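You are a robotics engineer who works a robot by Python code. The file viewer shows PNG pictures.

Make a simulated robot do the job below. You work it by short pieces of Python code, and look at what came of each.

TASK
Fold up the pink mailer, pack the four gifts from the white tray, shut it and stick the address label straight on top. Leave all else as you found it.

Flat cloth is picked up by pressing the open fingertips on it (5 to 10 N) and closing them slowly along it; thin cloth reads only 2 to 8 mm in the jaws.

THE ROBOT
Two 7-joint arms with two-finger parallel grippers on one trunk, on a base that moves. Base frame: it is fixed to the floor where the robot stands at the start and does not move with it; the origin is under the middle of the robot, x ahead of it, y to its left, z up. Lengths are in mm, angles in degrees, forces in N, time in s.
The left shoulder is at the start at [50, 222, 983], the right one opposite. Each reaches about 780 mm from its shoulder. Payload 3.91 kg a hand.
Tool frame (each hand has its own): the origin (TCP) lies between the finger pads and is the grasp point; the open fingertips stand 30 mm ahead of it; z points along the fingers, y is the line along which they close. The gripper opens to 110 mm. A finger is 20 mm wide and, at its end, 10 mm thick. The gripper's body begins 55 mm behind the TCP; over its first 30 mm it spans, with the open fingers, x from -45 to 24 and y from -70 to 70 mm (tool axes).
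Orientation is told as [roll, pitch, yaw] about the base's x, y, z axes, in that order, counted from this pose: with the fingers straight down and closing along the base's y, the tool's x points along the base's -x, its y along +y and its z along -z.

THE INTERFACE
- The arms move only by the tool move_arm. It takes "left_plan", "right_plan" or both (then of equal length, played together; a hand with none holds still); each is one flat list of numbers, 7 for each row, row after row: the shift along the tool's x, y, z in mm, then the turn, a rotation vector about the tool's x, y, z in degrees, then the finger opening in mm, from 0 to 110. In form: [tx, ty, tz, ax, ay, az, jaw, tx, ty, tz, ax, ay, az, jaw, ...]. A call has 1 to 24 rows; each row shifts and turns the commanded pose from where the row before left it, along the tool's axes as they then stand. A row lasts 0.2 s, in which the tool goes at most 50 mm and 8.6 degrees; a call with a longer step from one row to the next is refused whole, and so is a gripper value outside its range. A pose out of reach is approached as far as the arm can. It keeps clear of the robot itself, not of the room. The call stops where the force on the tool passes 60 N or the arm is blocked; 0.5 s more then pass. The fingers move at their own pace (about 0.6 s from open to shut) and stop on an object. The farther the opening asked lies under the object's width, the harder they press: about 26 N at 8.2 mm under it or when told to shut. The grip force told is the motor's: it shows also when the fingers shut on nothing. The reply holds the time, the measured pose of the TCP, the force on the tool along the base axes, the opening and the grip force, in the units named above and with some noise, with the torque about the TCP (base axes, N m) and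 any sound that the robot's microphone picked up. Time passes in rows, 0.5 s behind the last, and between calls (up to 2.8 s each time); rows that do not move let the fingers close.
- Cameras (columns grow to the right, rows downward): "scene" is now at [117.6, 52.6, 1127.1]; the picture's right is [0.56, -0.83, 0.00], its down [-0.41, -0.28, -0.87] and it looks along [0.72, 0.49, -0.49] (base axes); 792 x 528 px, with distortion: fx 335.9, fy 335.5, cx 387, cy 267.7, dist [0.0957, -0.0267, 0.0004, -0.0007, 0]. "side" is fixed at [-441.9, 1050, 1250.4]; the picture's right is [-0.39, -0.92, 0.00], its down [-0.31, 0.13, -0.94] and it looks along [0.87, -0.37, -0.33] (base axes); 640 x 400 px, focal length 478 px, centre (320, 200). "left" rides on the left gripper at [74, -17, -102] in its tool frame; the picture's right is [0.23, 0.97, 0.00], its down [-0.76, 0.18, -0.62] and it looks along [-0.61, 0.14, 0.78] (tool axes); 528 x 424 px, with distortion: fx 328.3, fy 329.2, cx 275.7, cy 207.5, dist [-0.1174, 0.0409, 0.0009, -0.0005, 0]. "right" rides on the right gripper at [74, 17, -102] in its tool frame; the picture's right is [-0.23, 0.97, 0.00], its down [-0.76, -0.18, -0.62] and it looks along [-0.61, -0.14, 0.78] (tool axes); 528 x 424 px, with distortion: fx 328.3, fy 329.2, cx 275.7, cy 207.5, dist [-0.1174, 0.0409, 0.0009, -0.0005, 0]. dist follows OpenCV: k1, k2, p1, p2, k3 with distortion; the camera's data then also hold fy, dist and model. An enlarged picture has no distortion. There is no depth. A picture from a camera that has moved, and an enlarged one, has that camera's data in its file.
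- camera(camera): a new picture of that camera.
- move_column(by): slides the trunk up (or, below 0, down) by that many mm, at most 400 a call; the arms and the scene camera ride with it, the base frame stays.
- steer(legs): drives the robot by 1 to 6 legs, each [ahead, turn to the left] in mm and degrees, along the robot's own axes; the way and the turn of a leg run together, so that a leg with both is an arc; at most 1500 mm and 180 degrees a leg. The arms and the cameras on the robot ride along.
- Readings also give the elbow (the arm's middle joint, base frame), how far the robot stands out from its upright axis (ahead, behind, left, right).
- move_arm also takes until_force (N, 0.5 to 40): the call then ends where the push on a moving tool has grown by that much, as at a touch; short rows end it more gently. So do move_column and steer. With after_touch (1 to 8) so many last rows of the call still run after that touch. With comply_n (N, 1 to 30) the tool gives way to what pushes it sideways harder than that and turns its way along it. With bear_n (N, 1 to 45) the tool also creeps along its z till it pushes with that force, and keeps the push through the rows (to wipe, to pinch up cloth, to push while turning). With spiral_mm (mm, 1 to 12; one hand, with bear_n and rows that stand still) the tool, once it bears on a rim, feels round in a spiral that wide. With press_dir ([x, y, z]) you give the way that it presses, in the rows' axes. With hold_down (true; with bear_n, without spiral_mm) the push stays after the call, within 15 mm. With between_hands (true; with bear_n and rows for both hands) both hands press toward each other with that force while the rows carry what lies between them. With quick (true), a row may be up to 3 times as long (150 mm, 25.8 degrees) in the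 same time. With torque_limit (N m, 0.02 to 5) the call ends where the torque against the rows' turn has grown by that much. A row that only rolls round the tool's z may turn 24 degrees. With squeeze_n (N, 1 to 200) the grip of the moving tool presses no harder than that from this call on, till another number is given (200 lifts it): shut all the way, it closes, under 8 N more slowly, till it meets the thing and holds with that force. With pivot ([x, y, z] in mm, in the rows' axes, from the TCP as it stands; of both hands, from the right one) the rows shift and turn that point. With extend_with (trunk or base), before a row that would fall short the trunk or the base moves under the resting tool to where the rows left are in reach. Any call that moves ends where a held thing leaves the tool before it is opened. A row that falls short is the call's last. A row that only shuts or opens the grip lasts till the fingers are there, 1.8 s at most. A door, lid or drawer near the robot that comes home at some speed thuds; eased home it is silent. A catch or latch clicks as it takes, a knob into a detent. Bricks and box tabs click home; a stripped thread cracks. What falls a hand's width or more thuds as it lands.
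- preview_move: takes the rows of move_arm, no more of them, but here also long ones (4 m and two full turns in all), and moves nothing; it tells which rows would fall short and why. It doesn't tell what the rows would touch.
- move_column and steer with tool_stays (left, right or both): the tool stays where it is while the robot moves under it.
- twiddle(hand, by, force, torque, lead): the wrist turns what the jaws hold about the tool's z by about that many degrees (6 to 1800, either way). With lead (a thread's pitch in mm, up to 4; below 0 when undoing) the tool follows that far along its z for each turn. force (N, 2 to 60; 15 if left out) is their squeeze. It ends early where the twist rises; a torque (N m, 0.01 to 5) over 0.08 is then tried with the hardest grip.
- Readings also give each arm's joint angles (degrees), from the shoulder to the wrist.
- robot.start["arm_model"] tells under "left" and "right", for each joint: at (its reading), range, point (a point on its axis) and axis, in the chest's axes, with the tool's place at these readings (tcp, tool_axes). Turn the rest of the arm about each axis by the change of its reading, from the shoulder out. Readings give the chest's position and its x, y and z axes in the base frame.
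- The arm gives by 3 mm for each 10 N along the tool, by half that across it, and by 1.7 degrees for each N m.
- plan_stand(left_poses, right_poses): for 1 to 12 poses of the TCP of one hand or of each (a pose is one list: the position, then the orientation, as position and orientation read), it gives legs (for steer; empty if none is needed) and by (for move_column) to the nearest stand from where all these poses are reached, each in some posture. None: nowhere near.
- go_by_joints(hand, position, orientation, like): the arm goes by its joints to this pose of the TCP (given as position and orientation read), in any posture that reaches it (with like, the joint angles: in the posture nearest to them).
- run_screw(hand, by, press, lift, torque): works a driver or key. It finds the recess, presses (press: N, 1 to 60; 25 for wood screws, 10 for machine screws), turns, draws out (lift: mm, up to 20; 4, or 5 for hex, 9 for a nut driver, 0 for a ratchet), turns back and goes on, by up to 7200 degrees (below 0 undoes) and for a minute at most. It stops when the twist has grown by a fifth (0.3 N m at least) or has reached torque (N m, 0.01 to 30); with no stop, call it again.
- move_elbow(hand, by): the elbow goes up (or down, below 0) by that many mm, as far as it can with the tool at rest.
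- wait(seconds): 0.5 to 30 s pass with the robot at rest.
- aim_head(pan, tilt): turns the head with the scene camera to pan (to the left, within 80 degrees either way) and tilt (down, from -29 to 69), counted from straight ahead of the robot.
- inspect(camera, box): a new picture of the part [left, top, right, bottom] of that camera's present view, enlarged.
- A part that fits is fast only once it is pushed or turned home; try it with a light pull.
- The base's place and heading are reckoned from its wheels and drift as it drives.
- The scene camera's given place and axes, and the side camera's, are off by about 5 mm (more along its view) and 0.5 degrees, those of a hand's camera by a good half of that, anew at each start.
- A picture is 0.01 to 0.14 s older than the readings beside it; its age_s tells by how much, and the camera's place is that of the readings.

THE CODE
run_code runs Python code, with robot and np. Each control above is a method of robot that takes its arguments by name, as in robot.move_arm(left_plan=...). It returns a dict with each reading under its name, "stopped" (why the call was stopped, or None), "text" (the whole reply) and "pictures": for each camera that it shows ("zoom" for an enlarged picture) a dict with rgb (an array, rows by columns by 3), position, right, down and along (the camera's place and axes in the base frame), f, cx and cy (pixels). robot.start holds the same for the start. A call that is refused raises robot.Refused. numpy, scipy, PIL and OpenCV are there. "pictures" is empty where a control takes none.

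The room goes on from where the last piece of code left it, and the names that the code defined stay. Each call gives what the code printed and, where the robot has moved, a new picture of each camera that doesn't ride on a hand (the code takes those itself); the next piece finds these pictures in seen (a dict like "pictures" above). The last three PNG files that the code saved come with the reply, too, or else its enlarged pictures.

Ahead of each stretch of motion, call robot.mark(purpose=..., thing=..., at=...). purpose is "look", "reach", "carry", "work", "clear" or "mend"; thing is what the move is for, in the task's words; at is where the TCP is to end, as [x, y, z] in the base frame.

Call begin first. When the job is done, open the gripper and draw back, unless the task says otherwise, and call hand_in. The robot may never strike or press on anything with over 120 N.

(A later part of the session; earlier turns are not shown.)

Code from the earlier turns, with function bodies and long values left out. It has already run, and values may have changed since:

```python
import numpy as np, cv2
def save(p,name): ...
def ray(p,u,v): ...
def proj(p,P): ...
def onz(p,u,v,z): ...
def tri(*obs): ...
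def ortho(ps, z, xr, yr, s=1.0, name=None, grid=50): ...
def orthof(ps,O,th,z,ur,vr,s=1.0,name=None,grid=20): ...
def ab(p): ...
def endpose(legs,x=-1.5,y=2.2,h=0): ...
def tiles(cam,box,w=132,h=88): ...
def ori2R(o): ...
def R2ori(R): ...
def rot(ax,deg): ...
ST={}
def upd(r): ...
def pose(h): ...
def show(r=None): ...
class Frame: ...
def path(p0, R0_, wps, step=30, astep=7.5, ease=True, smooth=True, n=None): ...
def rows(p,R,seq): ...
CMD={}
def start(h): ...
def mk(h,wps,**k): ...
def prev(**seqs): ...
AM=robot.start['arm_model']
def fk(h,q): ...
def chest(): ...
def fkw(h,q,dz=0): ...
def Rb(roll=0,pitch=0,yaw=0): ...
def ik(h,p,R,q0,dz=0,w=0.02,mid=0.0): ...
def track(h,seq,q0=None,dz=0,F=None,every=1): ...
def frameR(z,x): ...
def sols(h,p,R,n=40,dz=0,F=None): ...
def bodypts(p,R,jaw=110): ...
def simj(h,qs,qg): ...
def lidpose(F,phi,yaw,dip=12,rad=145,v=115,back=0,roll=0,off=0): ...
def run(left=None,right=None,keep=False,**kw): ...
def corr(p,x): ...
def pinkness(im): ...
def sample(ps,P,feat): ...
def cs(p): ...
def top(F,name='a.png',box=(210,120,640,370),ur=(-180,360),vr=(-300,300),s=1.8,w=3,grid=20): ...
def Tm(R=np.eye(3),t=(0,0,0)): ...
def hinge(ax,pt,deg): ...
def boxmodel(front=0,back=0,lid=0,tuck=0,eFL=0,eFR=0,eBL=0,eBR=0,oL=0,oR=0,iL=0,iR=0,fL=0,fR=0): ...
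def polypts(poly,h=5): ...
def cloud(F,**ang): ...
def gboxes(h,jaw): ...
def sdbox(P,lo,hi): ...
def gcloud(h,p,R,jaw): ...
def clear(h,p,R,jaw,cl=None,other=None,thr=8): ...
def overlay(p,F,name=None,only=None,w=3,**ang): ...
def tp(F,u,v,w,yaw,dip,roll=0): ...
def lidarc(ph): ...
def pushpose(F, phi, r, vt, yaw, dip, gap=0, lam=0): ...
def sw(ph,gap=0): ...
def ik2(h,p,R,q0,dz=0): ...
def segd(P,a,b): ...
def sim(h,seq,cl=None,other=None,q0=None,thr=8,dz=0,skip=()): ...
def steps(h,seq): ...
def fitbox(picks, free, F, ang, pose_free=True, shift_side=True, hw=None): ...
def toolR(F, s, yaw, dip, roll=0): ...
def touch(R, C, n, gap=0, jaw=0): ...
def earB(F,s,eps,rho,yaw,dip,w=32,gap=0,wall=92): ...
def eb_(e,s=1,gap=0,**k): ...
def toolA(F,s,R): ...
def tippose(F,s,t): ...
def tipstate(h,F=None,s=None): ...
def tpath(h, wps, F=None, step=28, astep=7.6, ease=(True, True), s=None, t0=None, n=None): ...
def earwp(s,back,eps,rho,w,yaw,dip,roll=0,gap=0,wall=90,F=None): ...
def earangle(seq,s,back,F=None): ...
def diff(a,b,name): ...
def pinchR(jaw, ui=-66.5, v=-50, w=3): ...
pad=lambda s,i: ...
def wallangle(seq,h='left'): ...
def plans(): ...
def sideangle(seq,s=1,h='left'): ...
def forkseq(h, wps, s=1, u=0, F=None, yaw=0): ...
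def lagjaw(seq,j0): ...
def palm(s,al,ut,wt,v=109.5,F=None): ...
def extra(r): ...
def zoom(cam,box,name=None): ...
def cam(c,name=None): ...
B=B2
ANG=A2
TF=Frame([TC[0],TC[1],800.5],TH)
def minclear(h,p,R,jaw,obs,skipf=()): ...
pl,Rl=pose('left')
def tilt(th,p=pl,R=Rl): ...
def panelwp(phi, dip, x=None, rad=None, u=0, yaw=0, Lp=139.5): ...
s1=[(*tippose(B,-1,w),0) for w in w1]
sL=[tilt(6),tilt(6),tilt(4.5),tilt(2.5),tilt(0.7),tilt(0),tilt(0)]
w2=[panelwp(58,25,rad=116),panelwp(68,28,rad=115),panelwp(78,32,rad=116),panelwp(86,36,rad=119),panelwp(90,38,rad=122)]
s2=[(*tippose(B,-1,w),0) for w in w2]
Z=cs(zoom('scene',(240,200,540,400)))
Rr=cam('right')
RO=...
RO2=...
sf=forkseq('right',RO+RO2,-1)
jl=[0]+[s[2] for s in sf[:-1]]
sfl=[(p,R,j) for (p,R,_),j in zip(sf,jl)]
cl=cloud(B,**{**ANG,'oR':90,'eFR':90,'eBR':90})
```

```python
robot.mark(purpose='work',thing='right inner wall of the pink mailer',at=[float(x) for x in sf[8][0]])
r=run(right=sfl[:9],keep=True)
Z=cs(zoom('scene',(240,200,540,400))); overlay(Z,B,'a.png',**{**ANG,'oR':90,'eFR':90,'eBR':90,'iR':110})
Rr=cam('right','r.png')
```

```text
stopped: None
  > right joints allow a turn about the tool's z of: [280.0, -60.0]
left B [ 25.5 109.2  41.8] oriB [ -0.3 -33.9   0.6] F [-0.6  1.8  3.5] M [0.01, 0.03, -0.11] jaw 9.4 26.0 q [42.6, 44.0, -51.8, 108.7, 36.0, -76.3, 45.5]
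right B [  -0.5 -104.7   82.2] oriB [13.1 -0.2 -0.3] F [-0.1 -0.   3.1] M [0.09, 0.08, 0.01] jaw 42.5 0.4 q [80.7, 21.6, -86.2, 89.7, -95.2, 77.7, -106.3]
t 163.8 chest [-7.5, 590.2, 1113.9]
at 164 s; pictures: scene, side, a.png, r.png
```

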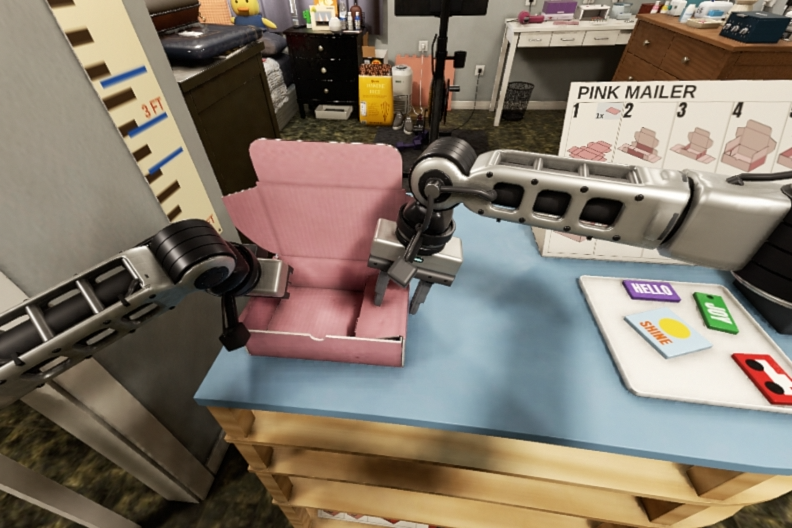

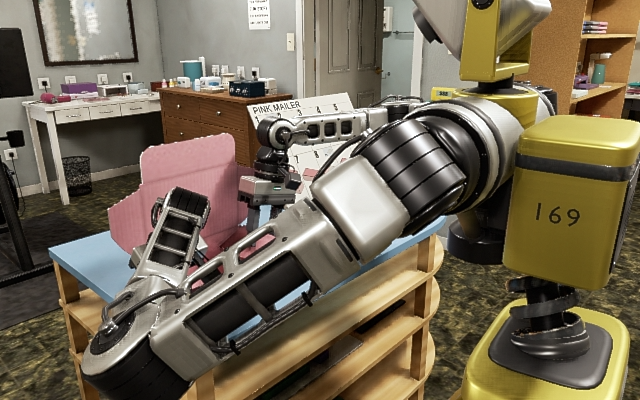

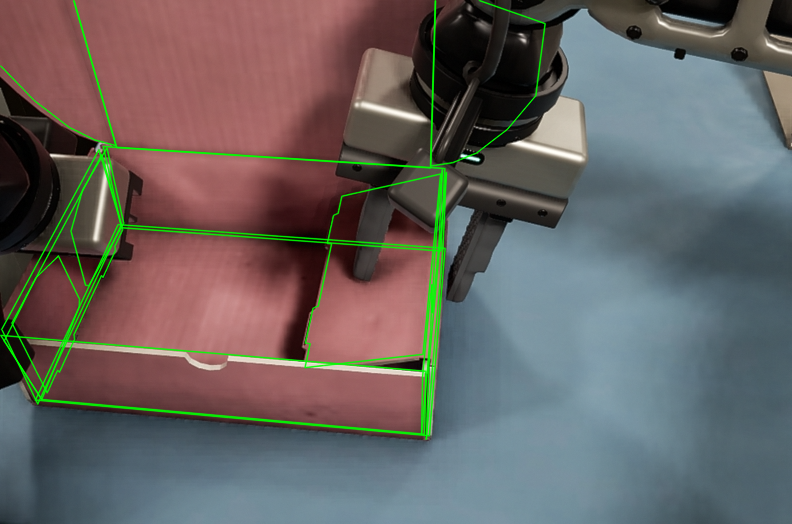

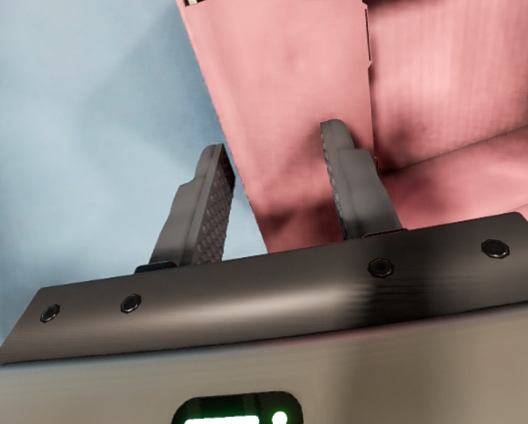

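```python
robot.mark(purpose='work',thing='right inner wall of the pink mailer',at=[float(x) for x in sf[-1][0]])
r=run(right=sfl[9:]+[(sf[-1][0],sf[-1][1],10.5),(sf[-1][0],sf[-1][1],0),(sf[-1][0],sf[-1][1],0)],keep=True,squeeze_n=8)
Z=cs(zoom('scene',(240,200,540,400))); overlay(Z,B,'a.png',**{**ANG,'oR':90,'eFR':90,'eBR':90,'iR':180})
Rr=cam('right','r.png')
Z2=cs(zoom('scene',(350,280,450,380),'b.png'))
```

```text
stopped: None
  > right joints allow a turn about the tool's z of: [280.0, -60.0]
left B [ 25.1 105.9  42.4] oriB [ -0.7 -34.    0.9] F [ 0.1 -4.6  2.3] M [-0.02, 0.06, 0.13] jaw 9.4 26.0 q [42.6, 43.7, -51.8, 108.8, 35.9, -76.4, 46.0]
right B [   0.5 -108.7   49.8] oriB [ 0.7 -0.2  0.1] F [0.4 4.5 0.4] M [0.24, 0.11, 0.01] jaw 22.6 6.4 q [81.4, 14.7, -92.2, 82.9, -97.7, 83.9, -105.3]
t 167.0 chest [-7.2, 590.3, 1113.8]
at 167 s; pictures: scene, side, a.png, r.png, b.png
```

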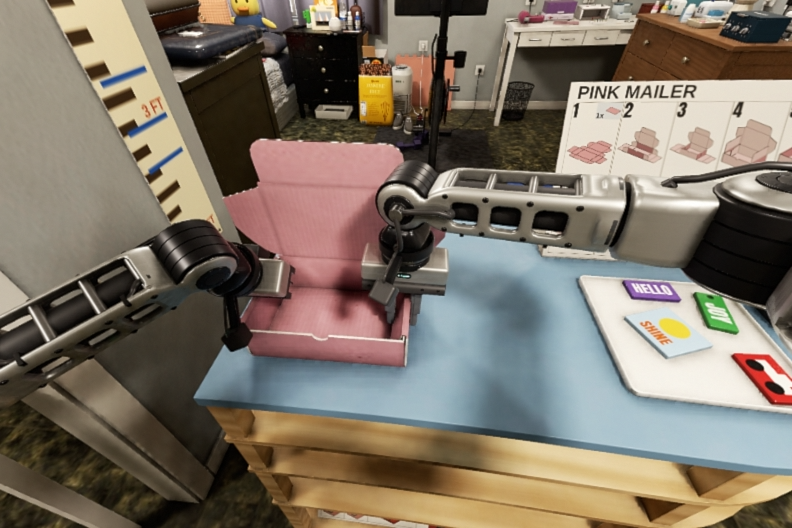

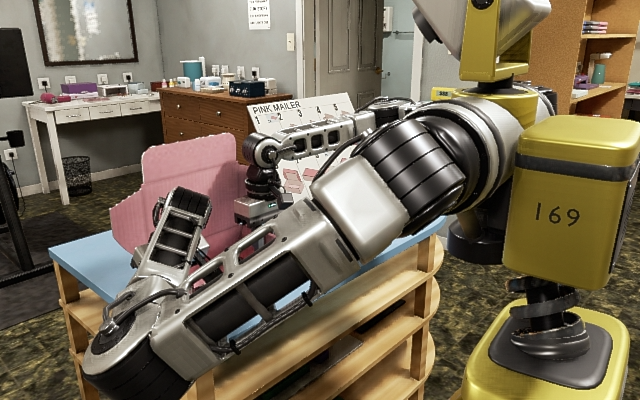

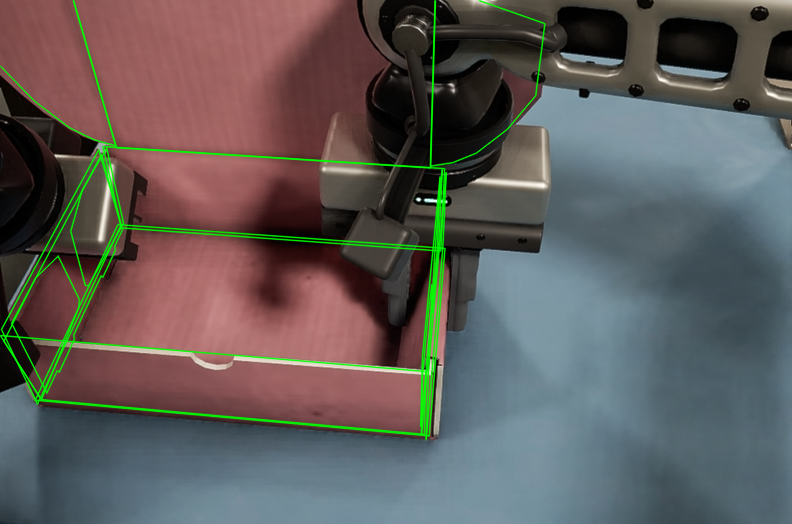

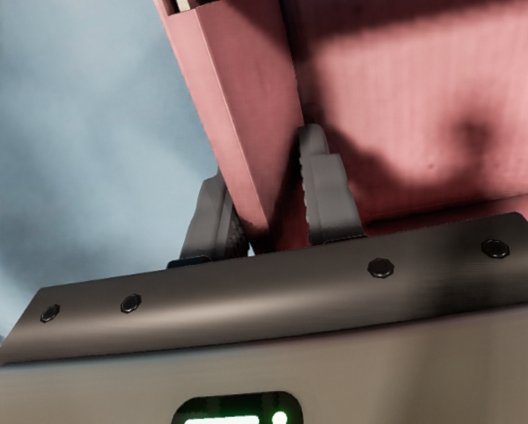

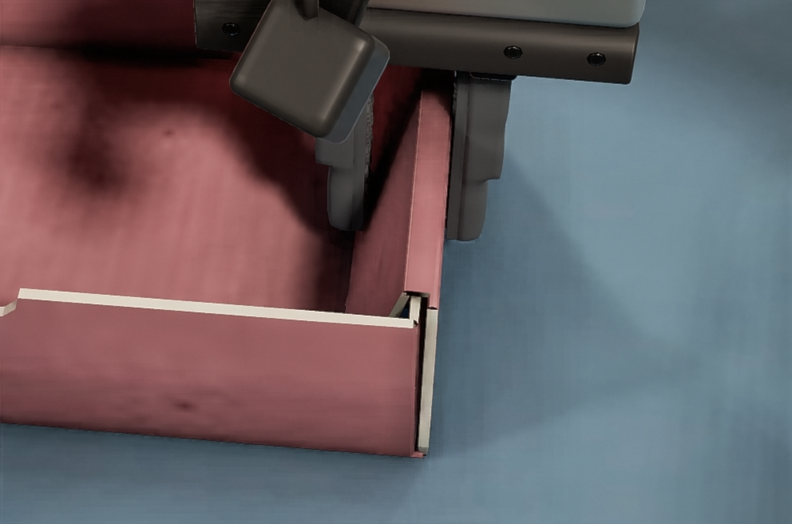

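```python
e=sf[-1]
r=run(right=[(e[0],e[1],0)]*3,keep=True,squeeze_n=200)
Rr=cam('right','r.png')
Z2=cs(zoom('scene',(350,280,450,380),'b.png'))
```

```text
stopped: None
  > right joints allow a turn about the tool's z of: [280.0, -60.0]
left B [ 24.6 109.   41.4] oriB [ -0.3 -34.    0.7] F [0.1 0.6 3.8] M [0.0, 0.08, -0.03] jaw 9.4 26.0 q [42.6, 43.9, -51.8, 108.7, 35.8, -76.4, 45.7]
right B [   0.1 -111.3   50.3] oriB [-0.1 -0.2  0.2] F [ 0.6 -2.8  3.4] M [-0.07, -0.06, 0.04] jaw 8.8 26.0 q [81.7, 14.6, -92.4, 82.7, -97.7, 84.6, -105.5]
t 168.0 chest [-7.3, 590.1, 1113.9]
at 168 s; pictures: scene, side, r.png, b.png
```

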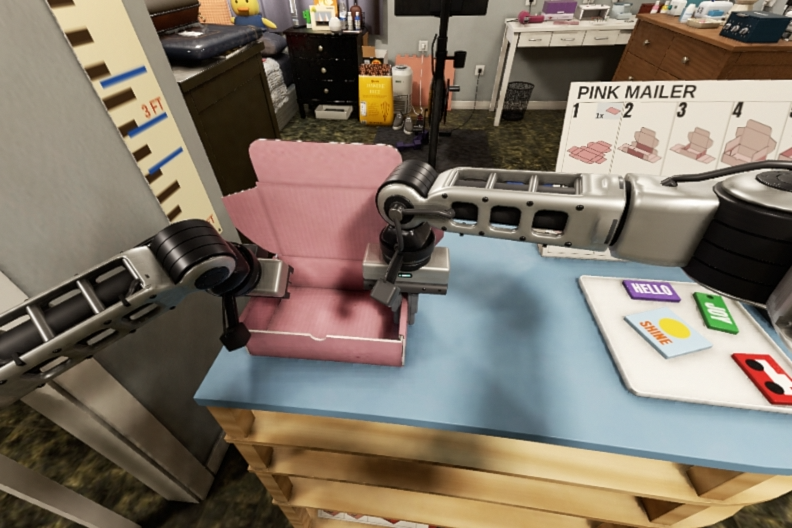

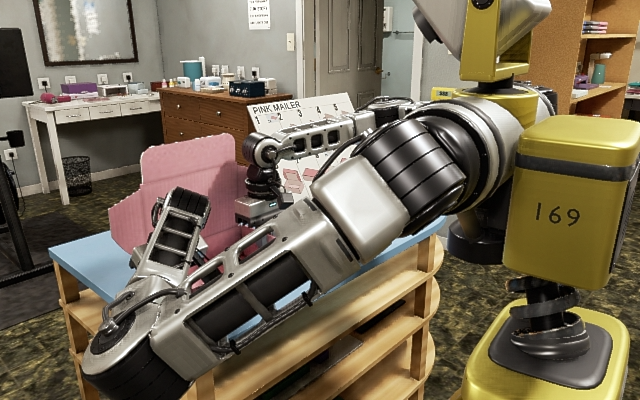

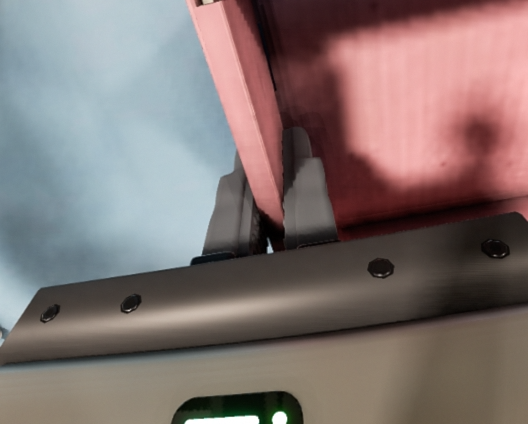

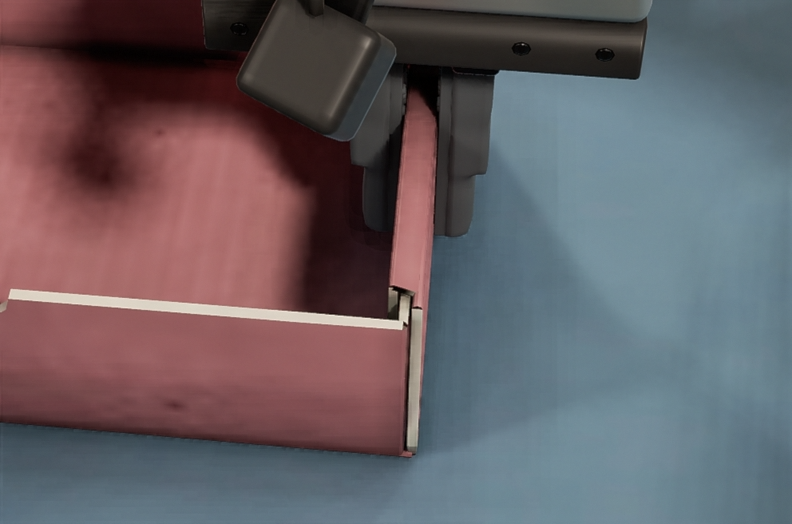

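```python
z=zoom('right',(180,0,340,130),'r.png')
z=zoom('scene',(380,320,425,350),'b.png')
z=zoom('left',(220,40,380,170),'l.png')
```

```text
at 168 s; pictures: r.png, b.png, l.png
```

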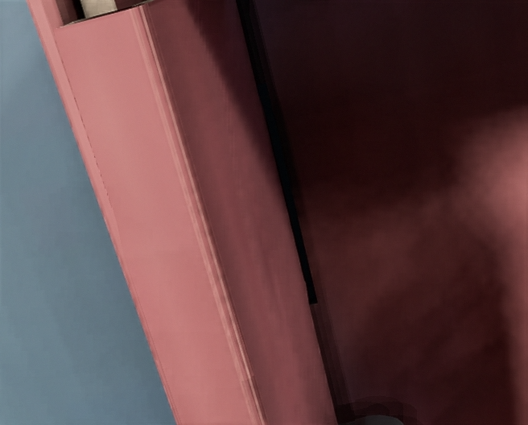

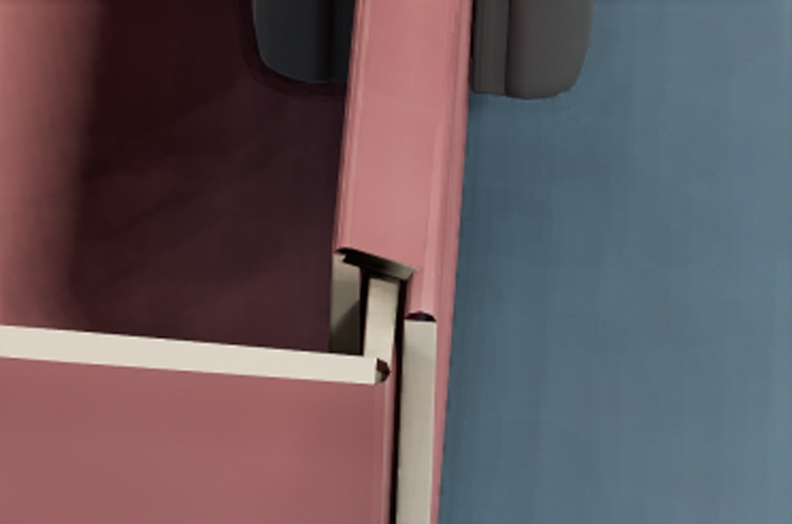

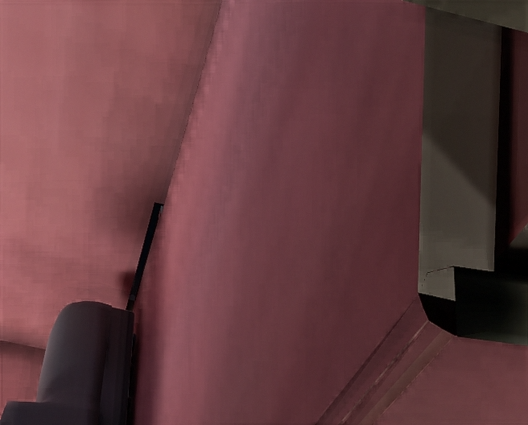

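```python
ANG.update(oR=90,iR=180,eFR=90,eBR=90)
vv=-109.7
P0=start('right'); print(B.inv(P0[0]))
sp=[(*palm(-1,al,ut,wt,v=109.7),0) for al,ut,wt in[(4,5,18.5),(11,15,19),(18.5,25,19),(26,35.5,19),(31,42.5,18.5),(33,45,17.5)]]
print(steps('right',sp))
sim('right',sp,cloud(B,**ANG),other=('left',pl,Rl,9),thr=8,skip=('oR/f','iR/f','eFR/f','eBR/f','oR/F','iR/F','eFR/F','eBR/F'))
prev(right=sp)
```

```text
[  -0.  -109.3   48. ]
(np.float64(7.027055428840732), np.float64(7.5))
r 5 [] [  83.   16. -103.   98. -133.   79.  -83.]
{'right': 6} every row is in reach
at 168 s; pictures: scene, side
```

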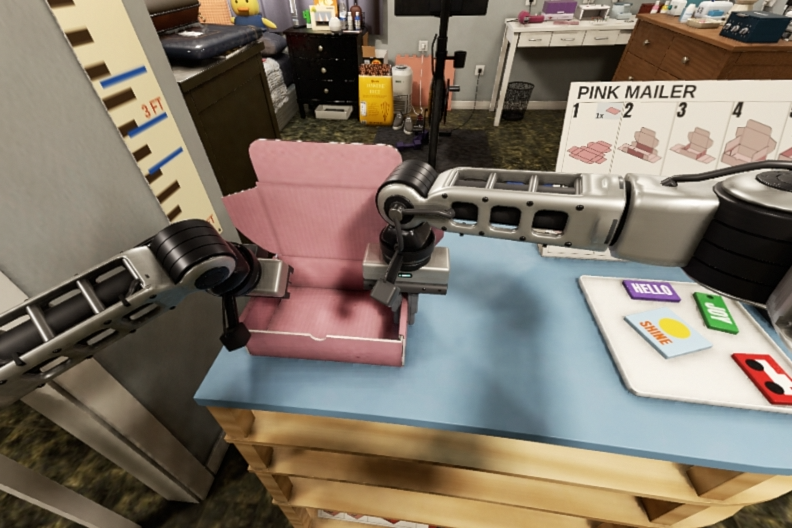

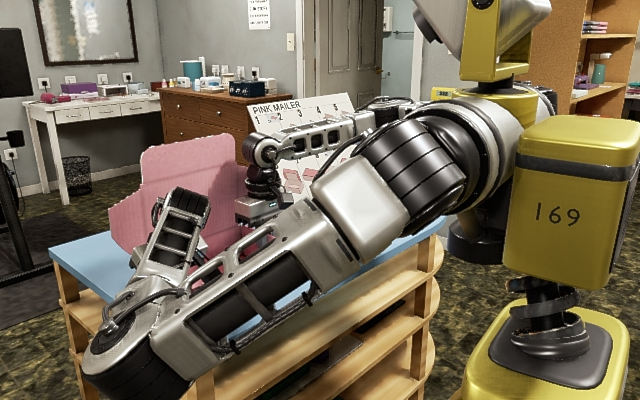

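```python
def palm2(al,w,u=0,v=-109.8): return B([u,v,w]),B.R@ori2R([0,-al,0])
sp=[(*palm2(al,w,u),0) for al,w,u in[(4,48,0),(11,47.5,0.5),(18.5,46.5,1),(26,45,1.5),(31,43.5,2),(33,42.5,2)]]
sim('right',sp,cloud(B,**ANG),other=('left',pl,Rl,9),thr=8,skip=('oR/f','iR/f','eFR/f','eBR/f','oR/F','iR/F','eFR/F','eBR/F'))
robot.mark(purpose='work',thing='right inner wall of the pink mailer',at=[float(x) for x in sp[-1][0]])
r=run(right=sp,keep=True,squeeze_n=8)
print(r['text'])
Rr=cam('right','r.png')
Z2=cs(zoom('scene',(330,260,450,380),'b.png'))
```

```text
r 5 [] [  82.   16. -103.  103. -134.   82.  -79.]
stopped: None
  > right joints allow a turn about the tool's z of: [280.0, -120.0]
left B [ 24.7 109.4  41.4] oriB [ -0.4 -33.8   0.6] F [0.6 1.3 2.7] M [-0.03, 0.06, -0.15] jaw 9.4 26.0 q [42.7, 44.0, -51.7, 108.7, 36.1, -76.4, 45.5]
right B [   2.4 -111.8   46.3] oriB [  0.1 -33.    0.1] F [ 2.  -1.9  3.7] M [-0.12, 0.14, 0.15] jaw 9.6 7.7 q [85.0, 16.1, -105.0, 103.6, -132.1, 80.4, -77.5]
t 169.5 chest [-8.2, 590.5, 1111.9]
time: 169.5
left_position: [333.1, 1020.0, 841.9]
left_orientation: [-0.4, -33.8, 24.9]
left_ft_force: [0.0, 1.4, 2.7]
left_moment: [-0.03, 0.06, -0.15]
left_gripper_width: 9.4
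left_gripper_force: 26.0
left_joint angles: [42.7, 44.0, -51.7, 108.7, 36.1, -76.4, 45.5]
left_elbow: [-34.4, 1059.5, 956.1]
right_position: [403.8, 809.2, 846.8]
right_orientation: [0.1, -33.0, 24.4]
right_ft_force: [2.6, -0.9, 3.7]
right_moment: [-0.12, 0.14, 0.15]
right_gripper_width: 9.6
right_gripper_force: 7.7
right_joint angles: [85.0, 16.1, -105.0, 103.6, -132.1, 80.4, -77.5]
right_elbow: [431.5, 515.5, 1081.7]
right joints allow a turn about the tool's z of: [280.0, -120.0]
trunk travel left (down, up): [-356.0, 126.0]
robot x, y, heading: [-5.5, 591.0, 30.4]
stands out: [537.0, 293.0, 491.0, 344.0]
chest position: [-8.2, 590.5, 1111.9]
chest axes: [[0.8626, 0.5058, 0.0004], [-0.5058, 0.8626, 0.0001], [-0.0002, -0.0003, 1.0]]
head pan, tilt: [0.0, 41.9]
at 170 s; pictures: scene, side, r.png, b.png
```

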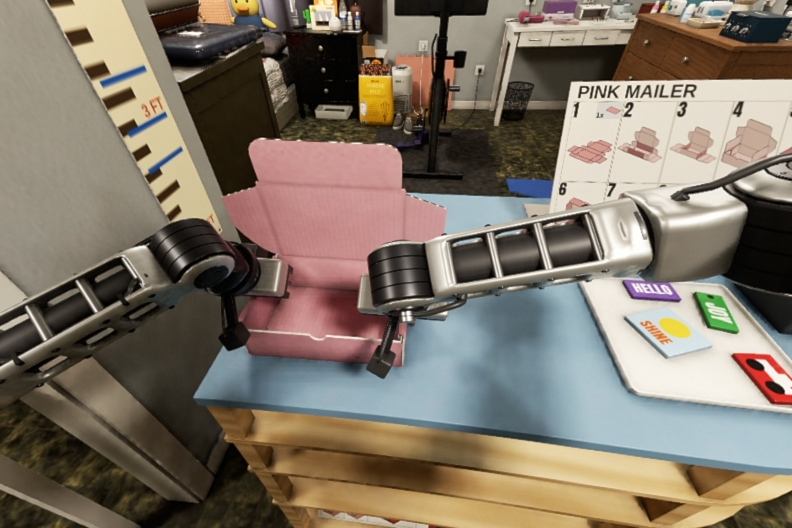

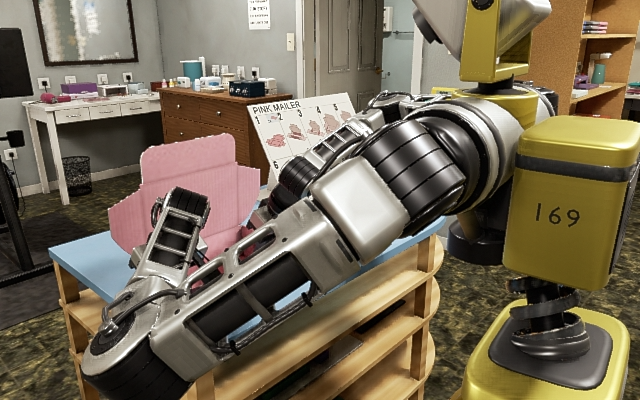

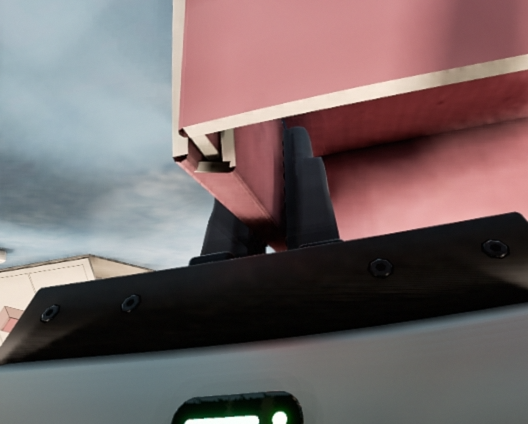

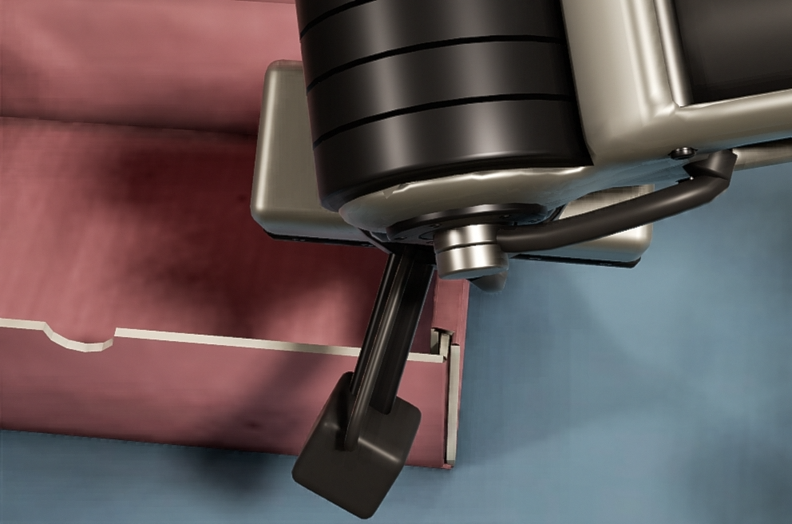

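```python
z=zoom('right',(150,100,290,212),'a.png')
p,R=CMD['right']
pd=R.T@np.array([0,0,-1.0])
r=run(right=[(p,R,0)]*6,bear_n=30,press_dir=[float(x) for x in pd])
print(r['text'][:300])
z=zoom('right',(150,100,290,212),'b.png')
Rr=cam('right','r.png')
```

```text
stopped: None
  > right joints allow a turn about the tool's z of: [280.0, -120.0]
  > heard: click, click
left B [ 25.3 109.4  42.4] oriB [ -0.3 -33.8   0.7] F [1.9 2.9 3. ] M [-0.05, 0.16, -0.05] jaw 9.4 26.3 q [42.6, 44.0, -51.8, 108.5, 36.0, -76.3, 45.6]
right B [   1.4 -110.    35.8] oriB [  0.4 -32.4  -0.2] F [-0.4 -6.  28. ] M [-0.55, 0.81, 0.09] jaw 9.7 7.9 q [83.6, 15.7, -105.7, 102.3, -132.8, 79.4, -77.3]
t 170.9 chest [-8.8, 589.8, 1112.8]
time: 170.9
left_position: [333.6, 1020.3, 842.9]
left_orientation: [-0.3, -33.8, 25.0]
left_ft_force: [0.6, 3.4, 3.0]
left_mean force: [1.03, 2.39, 2.11]
left_moment: [-0.05, 0.16, -0.05]
left_gripper_width: 9.4
left_gripper_force: 26.3
left_joint angles: [42.6, 44.0, -51.8, 108.5, 36.0, -76.3, 45.
at 171 s; pictures: scene, side, a.png, b.png, r.png
```

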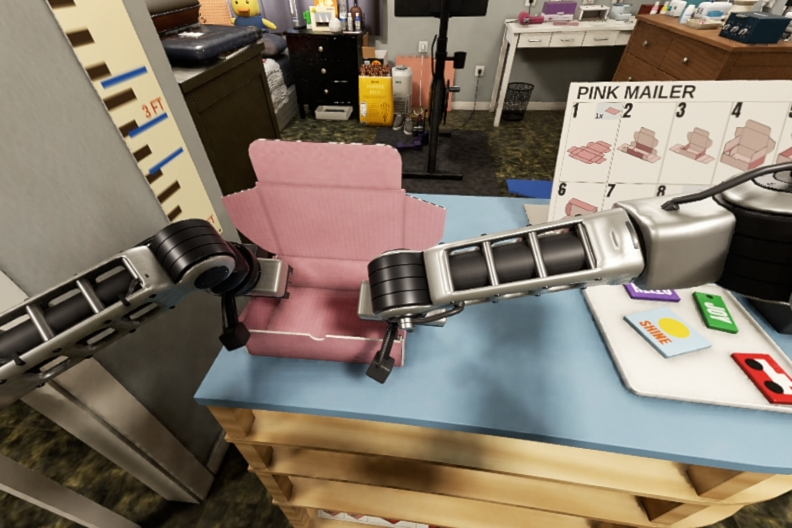

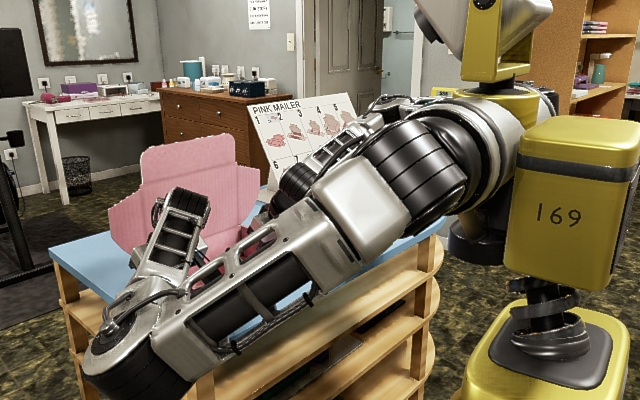

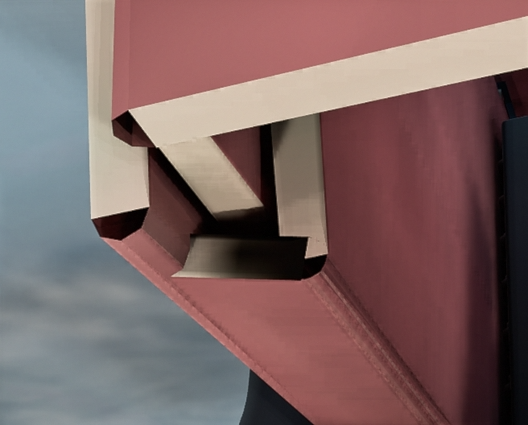

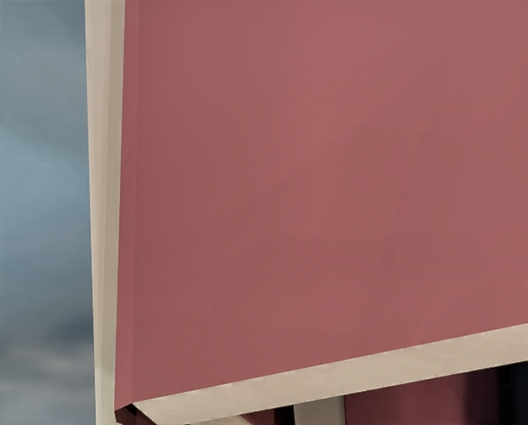

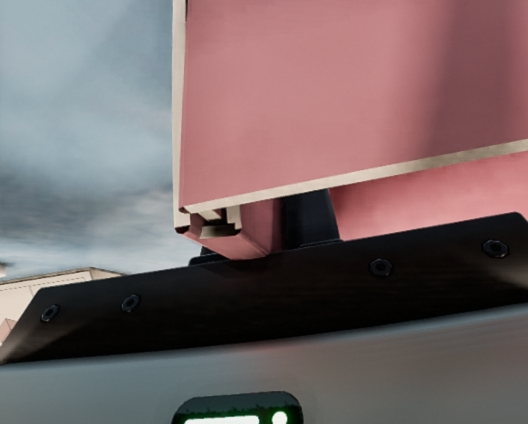

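```python
zr=zoom('right',(160,175,270,263),'r.png')
zl=zoom('left',(330,20,500,156),'l.png')
zs=cs(zoom('scene',(235,300,290,345),'b.png'))
```

```text
at 171 s; pictures: r.png, l.png, b.png
```

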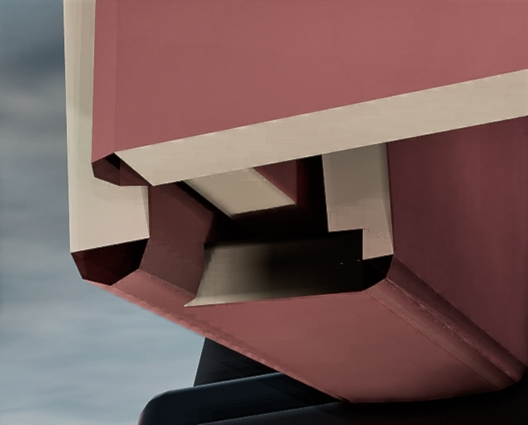

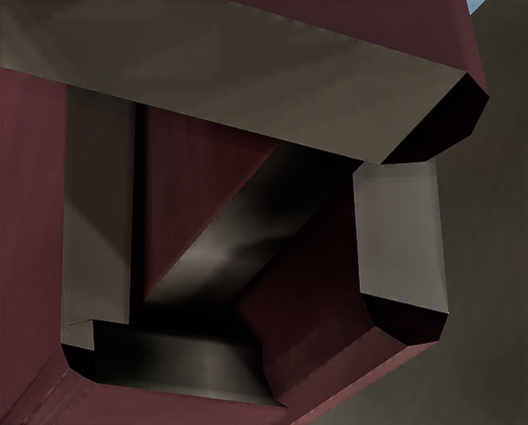

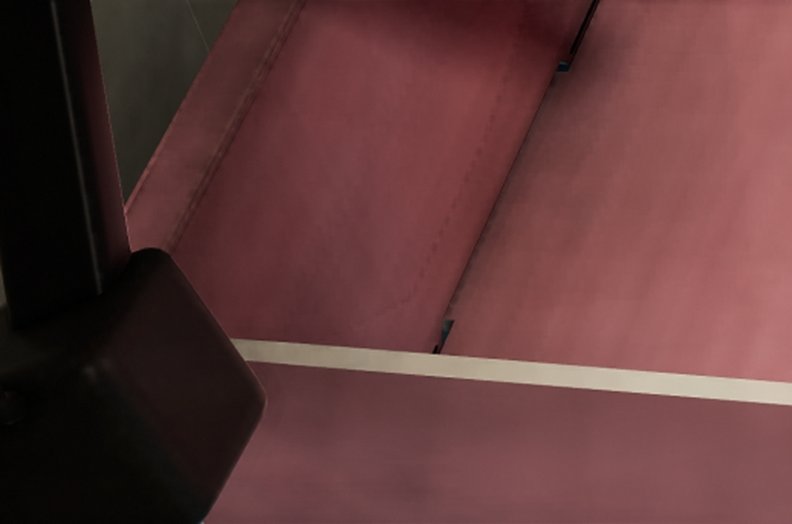

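```python
CMD.clear()
p,R=pose('left')
pd=R.T@np.array([0,0,-1.0])
robot.mark(purpose='work',thing='left inner wall of the pink mailer',at=[float(x) for x in p+[0,0,-5]])
r=run(left=[(p,R,0)]*7,bear_n=32,press_dir=[float(x) for x in pd],squeeze_n=8)
zl=cam('left','l.png')
zs=cs(zoom('scene',(235,300,290,345),'b.png'))
```

```text
stopped: None
  > left joints allow a turn about the tool's z of: [270.0, -180.0]
left B [ 23.7 109.5  35.8] oriB [ -0.1 -33.5   0.8] F [-2.   2.2 31.6] M [-0.35, 0.96, 0.01] jaw 9.5 8.6 q [42.1, 43.6, -51.9, 107.5, 35.6, -75.7, 45.2]
right B [   1.4 -110.    35.7] oriB [  0.4 -32.1  -0.4] F [ 2.9 -4.8 26.4] M [-0.64, 0.97, 0.06] jaw 9.6 7.8 q [83.5, 15.6, -105.6, 101.9, -132.5, 79.1, -77.6]
t 172.5 chest [-10.2, 587.4, 1112.6]
at 173 s; pictures: scene, side, l.png, b.png
```

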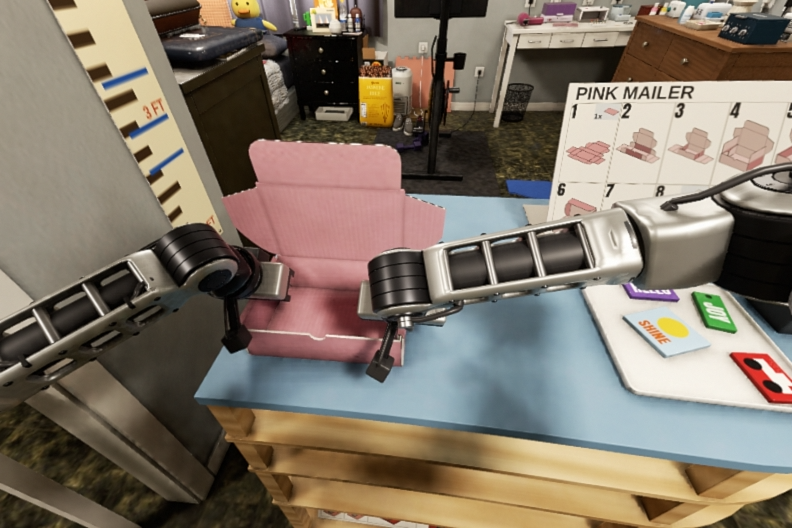

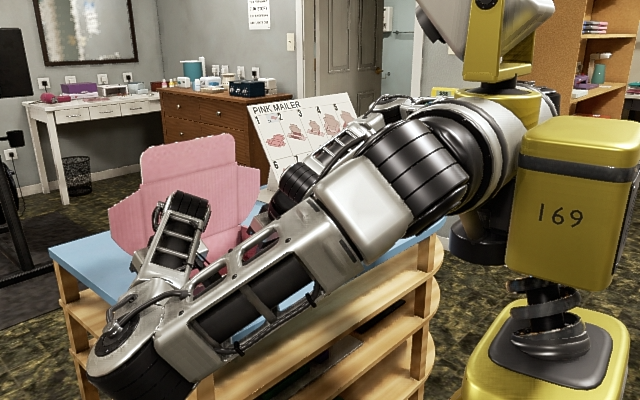

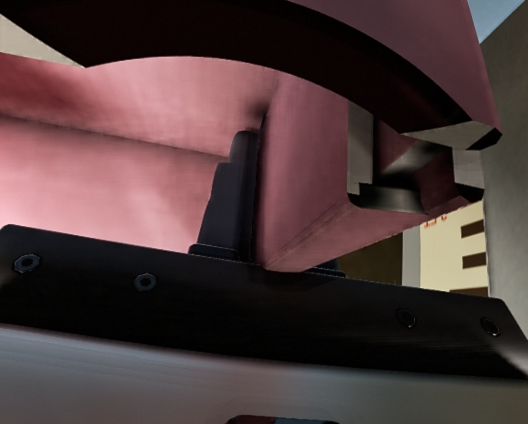

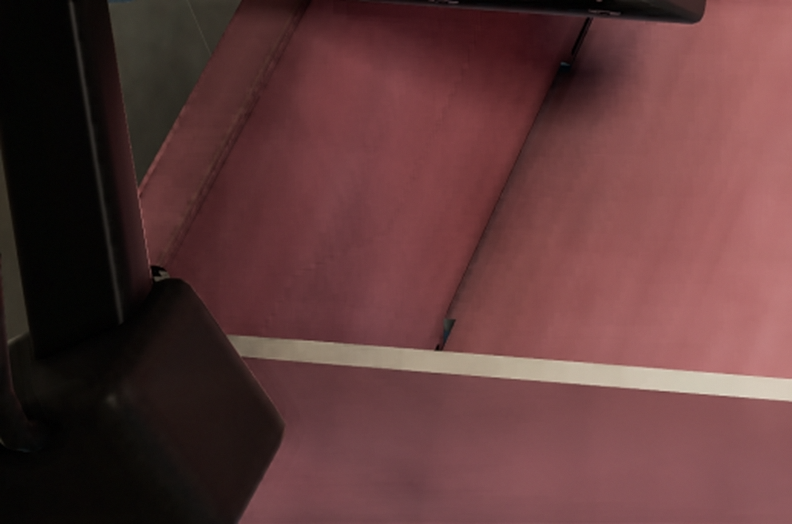

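```python
def flappose(s,back,lid,gam,delta,sg=90,dg=33,camup=True,F=None):
    F=F or B; n='L' if s>0 else 'R'
    T=boxmodel(**{**ANG,'back':back,'lid':lid,'f'+n:gam})['f'+n][0]
    tip=F(T[:3,:3]@np.array([137.5+sg,s*(100.5+dg),1.5])+T[:3,3]); A=F.R@T[:3,:3]
    es,ed=A[:,0],s*A[:,1]; d=np.radians(delta)
    z=-np.cos(d)*ed-np.sin(d)*es; x=(np.cos(d)*es-np.sin(d)*ed)*(1 if camup else -1)
    R=np.c_[x,np.cross(z,x),z]; return tip-30*z,R
states=[(84,7,g) for g in(0,15,30,45,60,75,95)]+[(87,12,95),(90,20,95),(90,30,95),(90,42,95),(90,55,95)]
for h,s in(('right',-1),('left',1)):
  for cu in(True,False):
    print('==',h,'camup',cu)
    seq=[(*flappose(s,*st,55,camup=cu),3) for st in states]
    p0,R0=pose(h); lead=path(p0+[0,0,120],R0,[(B([0,s*260,220]),B.R@ori2R([0,0,0]),3),(seq[0][0]-40*seq[0][1][:,2],seq[0][1],3),seq[0]])
    q=np.array(ST[h+'_joint angles'])
    for p,R,j in lead: q,e,a=ik2(h,p,R,q)
    for (p,R,j),st in zip(seq,states):
        q,e,a=ik2(h,p,R,q); cl=cloud(B,**{**ANG,'back':st[0],'lid':st[1],'fL':st[2],'fR':st[2]})
        oth=('left' if s<0 else 'right',*flappose(-s,*st,55,camup=cu),3)
        res=[x for x in clear(h,p,R,3,cl,oth,10) if not x.startswith('f'+('L' if s>0 else 'R'))]
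        print(st,q.round(0),round(e,1),round(a,1),res,'elbow',B.inv(fkw(h,q)[2][3]).round(0))
print(AM['right']['range'],AM['left']['range'])
```

```text
== right camup True
(84, 7, 0) [ 96.  33. -94.  79. -62.  62. -44.] 0.0 0.0 [] elbow [-119. -475.  338.]
(84, 7, 15) [100.  36. -99.  91. -72.  53. -19.] 0.0 0.0 [] elbow [-129. -493.  352.]
(84, 7, 30) [ 103.   37. -103.  100.  -87.   48.   10.] 0.0 0.0 [] elbow [-133. -496.  366.]
(84, 7, 45) [ 105.   34. -104.  106. -102.   52.   40.] 0.0 0.0 [] elbow [-130. -484.  376.]
(84, 7, 60) [ 106.   29. -104.  109. -111.   61.   64.] 0.0 0.0 [] elbow [-121. -459.  383.]
(84, 7, 75) [ 107.   22. -104.  107. -113.   70.   83.] 0.0 0.0 [] elbow [-112. -423.  390.]
(84, 7, 95) [ 107.   11. -104.   99. -111.   82.  101.] 0.0 0.0 [] elbow [-106. -369.  394.]
(87, 12, 95) [ 107.   10. -107.  107. -120.   85.  112.] 0.0 0.0 [] elbow [-106. -362.  394.]
(90, 20, 95) [ 106.    6. -113.  114. -132.   92.  125.] 0.0 0.0 [] elbow [-105. -341.  388.]
(90, 30, 95) [ 106.   -1. -121.  116. -139.   98.  137.] 0.0 0.0 [] elbow [-109. -307.  385.]
(90, 42, 95) [ 103.  -10. -130.  114. -146.  108.  149.] 0.0 0.0 [] elbow [-116. -261.  364.]
(90, 55, 95) [  99.  -23. -144.  107. -145.  115.  162.] 0.4 0.2 [] elbow [-139. -204.  337.]
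== right camup False
(84, 7, 0) [ 125.   27. -138.  107.  -90.   15. -172.] 34.6 23.1 [] elbow [-151. -457.  457.]
(84, 7, 15) [ 106.   37. -108.  103.  -90.   44. -172.] 18.2 11.5 [] elbow [-136. -495.  377.]
(84, 7, 30) [ 105.   37. -105.  100.  -86.   47. -170.] 0.0 0.0 [] elbow [-134. -495.  373.]
(84, 7, 45) [ 107.   34. -107.  106. -101.   51. -140.] 0.0 0.0 [] elbow [-131. -483.  383.]
(84, 7, 60) [ 108.   29. -107.  109. -110.   59. -115.] 0.0 0.0 [] elbow [-123. -457.  391.]
(84, 7, 75) [ 109.   22. -107.  107. -112.   69.  -97.] 0.0 0.0 [] elbow [-114. -421.  398.]
(84, 7, 95) [ 109.   11. -106.   99. -110.   81.  -78.] 0.0 0.0 [] elbow [-109. -366.  402.]
(87, 12, 95) [ 109.    9. -109.  107. -119.   84.  -67.] 0.0 0.0 [] elbow [-109. -359.  403.]
(90, 20, 95) [ 108.    5. -114.  114. -131.   91.  -54.] 0.0 0.0 [] elbow [-108. -337.  396.]
(90, 30, 95) [ 107.   -2. -121.  116. -138.   97.  -42.] 0.0 0.0 [] elbow [-111. -304.  390.]
(90, 42, 95) [ 103.  -11. -131.  114. -145.  107.  -31.] 0.0 0.0 [] elbow [-117. -259.  366.]
(90, 55, 95) [  98.  -23. -144.  107. -146.  115.  -18.] 0.4 0.2 ['table/cam -5'] elbow [-139. -204.  337.]
== left camup True
(84, 7, 0) [ 101.   38. -109.   52.  139.  -82.   93.] 0.0 0.0 [] elbow [-215.  274.  353.]
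(84, 7, 15) [ 105.   47. -112.   70.  136.  -68.  111.] 0.0 0.0 [] elbow [-251.  308.  363.]
(84, 7, 30) [ 111.   53. -116.   84.  129.  -55.  132.] 0.0 0.0 [] elbow [-279.  326.  374.]
(84, 7, 45) [ 119.   54. -125.   96.  118.  -44.  157.] 0.0 0.0 [] elbow [-297.  332.  393.]
(84, 7, 60) [ 134.   46. -147.  102.  124.  -29.  172.] 4.7 3.3 [] elbow [-296.  304.  451.]
(84, 7, 75) [ 133.   44. -147.   98.  132.  -30.  172.] 21.1 14.9 [] elbow [-288.  299.  451.]
(84, 7, 95) [ 129.   42. -147.   95.  144.  -27.  172.] 41.3 30.2 [] elbow [-274.  292.  445.]
(87, 12, 95) [ 128.   51. -147.  103.  138.  -15.  172.] 44.6 31.8 [] elbow [-299.  322.  422.]
(90, 20, 95) [ 114.   56. -147.  133.  164.   58.  128.] 27.1 18.8 [] elbow [-299.  340.  369.]
(90, 30, 95) [ 111.   53. -147.  136.  164.   68.  128.] 14.9 9.5 [] elbow [-283.  331.  365.]
(90, 42, 95) [  94.   53. -134.  135.  160.   81.  122.] 0.0 0.0 [] elbow [-273.  330.  313.]
(90, 55, 95) [  77.   51. -131.  127.  137.   89.  126.] 0.0 0.0 [] elbow [-272.  323.  257.]
== left camup False
(84, 7, 0) [ 87.  38. -77.  52. 116. -91. -80.] 0.0 0.0 [] elbow [-213.  276.  305.]
(84, 7, 15) [ 85.  48. -77.  70. 114. -79. -61.] 0.0 0.0 [] elbow [-249.  311.  300.]
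(84, 7, 30) [ 85.  55. -78.  84. 108. -69. -40.] 0.0 0.0 [] elbow [-277.  332.  301.]
(84, 7, 45) [ 86.  59. -80.  96.  97. -62. -16.] 0.0 0.0 [] elbow [-295.  343.  304.]
(84, 7, 60) [ 87.  60. -82. 105.  83. -61.  10.] 0.0 0.0 [] elbow [-300.  346.  306.]
(84, 7, 75) [ 87.  57. -82. 111.  70. -66.  36.] 0.0 0.0 [] elbow [-289.  340.  307.]
(84, 7, 95) [ 88.  50. -83. 113.  59. -79.  64.] 0.0 0.0 [] elbow [-257.  318.  308.]
(87, 12, 95) [ 84.  54. -84. 123.  47. -76.  72.] 0.0 0.0 [] elbow [-277.  332.  297.]
(90, 20, 95) [ 77.  59. -87. 132.  27. -74.  82.] 0.0 0.0 [] elbow [-301.  344.  278.]
(90, 30, 95) [ 69.  61. -90. 136.   5. -72.  90.] 0.0 0.0 [] elbow [-318.  349.  257.]
(90, 42, 95) [ 60.  62. -96. 135. -23. -73. 102.] 0.0 0.0 [] elbow [-331.  348.  231.]
(90, 55, 95) [  51.   58. -101.  127.  -49.  -77.  114.] 0.0 0.0 ['table/cam -4'] elbow [-333.  338.  202.]
[[-66.0, 170.0], [-23.0, 147.0], [-147.0, 147.0], [2.0, 144.0], [-164.0, 164.0], [-115.0, 115.0], [-172.0, 172.0]] [[-66.0, 170.0], [-23.0, 147.0], [-147.0, 147.0], [2.0, 144.0], [-164.0, 164.0], [-115.0, 115.0], [-172.0, 172.0]]
at 173 s; pictures: none, as the robot has not moved
```

```python
CMD.clear()
pL,RL=pose('left'); pR,RR=pose('right')
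up=np.array([0,0,1.0])
fpL,fRL=flappose(1,84,7,0,60,sg=96,dg=38,camup=False)
print('left flap pinch',B.inv(fpL),toolA(B,1,fRL))
preL=fpL-45*fRL[:,2]
Rm=toolR(B,1,55,58,90)
sLr=path(pL,RL,[(pL+12*up,RL,26),(pL+75*up+B.R@[-8,4,0],RL,26),(B([0,165,180]),Rm,40),(preL,fRL,40)],step=32)
Rsh=TF.R@ori2R([0,0,22])
pS=TF([184,-632,0]); pS[2]=800.5
print('shine in B',B.inv(pS))
sRr=path(pR,RR,[(pR+12*up,RR,26),(pR+78*up+B.R@[-6,-2,0],RR,26),(B([0,-250,150]),B.R@ori2R([0,-18,8]),100),(pS+[0,0,115],Rsh,100)],step=38)
print(len(sLr),len(sRr))
cl=cloud(B,**ANG)
sim('left',sLr,cl,thr=6); sim('right',sRr,cl,thr=6)
n=max(len(sLr),len(sRr)); prev(left=sLr+[sLr[-1]]*(n-len(sLr)),right=sRr+[sRr[-1]]*(n-len(sRr)))
print([s[2] for s in sLr],[s[2] for s in sRr])
```

```text
left flap pinch [ 75.4 153.5 190.1] [ 1.7 60.  92. ]
shine in B [  35.2 -479.2    0. ]
16 13
l 1 ['iL/f- 6'] 
l 15 [] [  87.   35.  -62.   48.  101. -103.  -79.]
r 11 ['j7=-167'] 
r 12 ['j7=-172'] [  92.   65.  -95.   89.  -89.   88. -172.]
{'left': 16, 'right': 16} every row is in reach
[26, 26, 40, 40, 40, 40, 40, 40, 40, 40, 40, 40, 40, 40, 40, 40] [26, 26, 100, 100, 100, 100, 100, 100, 100, 100, 100, 100, 100]
at 173 s; pictures: scene, side
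```

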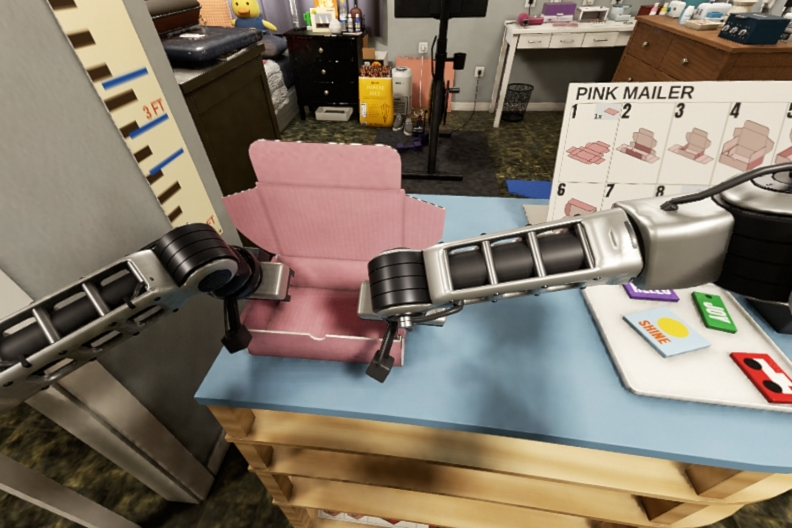

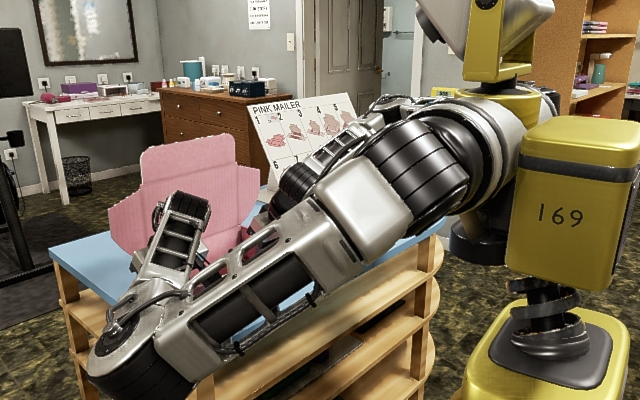

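```python
robot.mark(purpose='reach',thing='blue SHINE gift in the white tray',at=[float(x) for x in sRr[-1][0]])
r=run(left=sLr,right=sRr,squeeze_n=200)
Rr=cam('right','r.png'); Ll=cam('left','l.png')
Z=cs(zoom('scene',(200,120,530,400))); overlay(Z,B,'a.png',**ANG)
```

```text
stopped: None
  > left joints allow a turn about the tool's z of: [90.0, -250.0]
  > right joints allow a turn about the tool's z of: [340.0, 0.0]
left B [ 74.7 176.2 211.3] oriB [  1.7 -29.9 -91.3] F [0.  0.3 0.3] M [-0.03, -0.03, 0.03] jaw 40.3 0.0 q [78.8, 33.5, -45.7, 51.9, 88.6, -107.2, -78.0]
right B [  34.8 -481.3  102.9] oriB [-0.4 -0.7 21.8] F [0.1 0.  0.4] M [0.0, -0.01, 0.0] jaw 99.7 0.1 q [92.6, 66.7, -97.4, 90.8, -89.6, 84.4, -171.6]
t 176.2 chest [-6.7, 591.4, 1114.0]
at 176 s; pictures: scene, side, r.png, l.png, a.png
```

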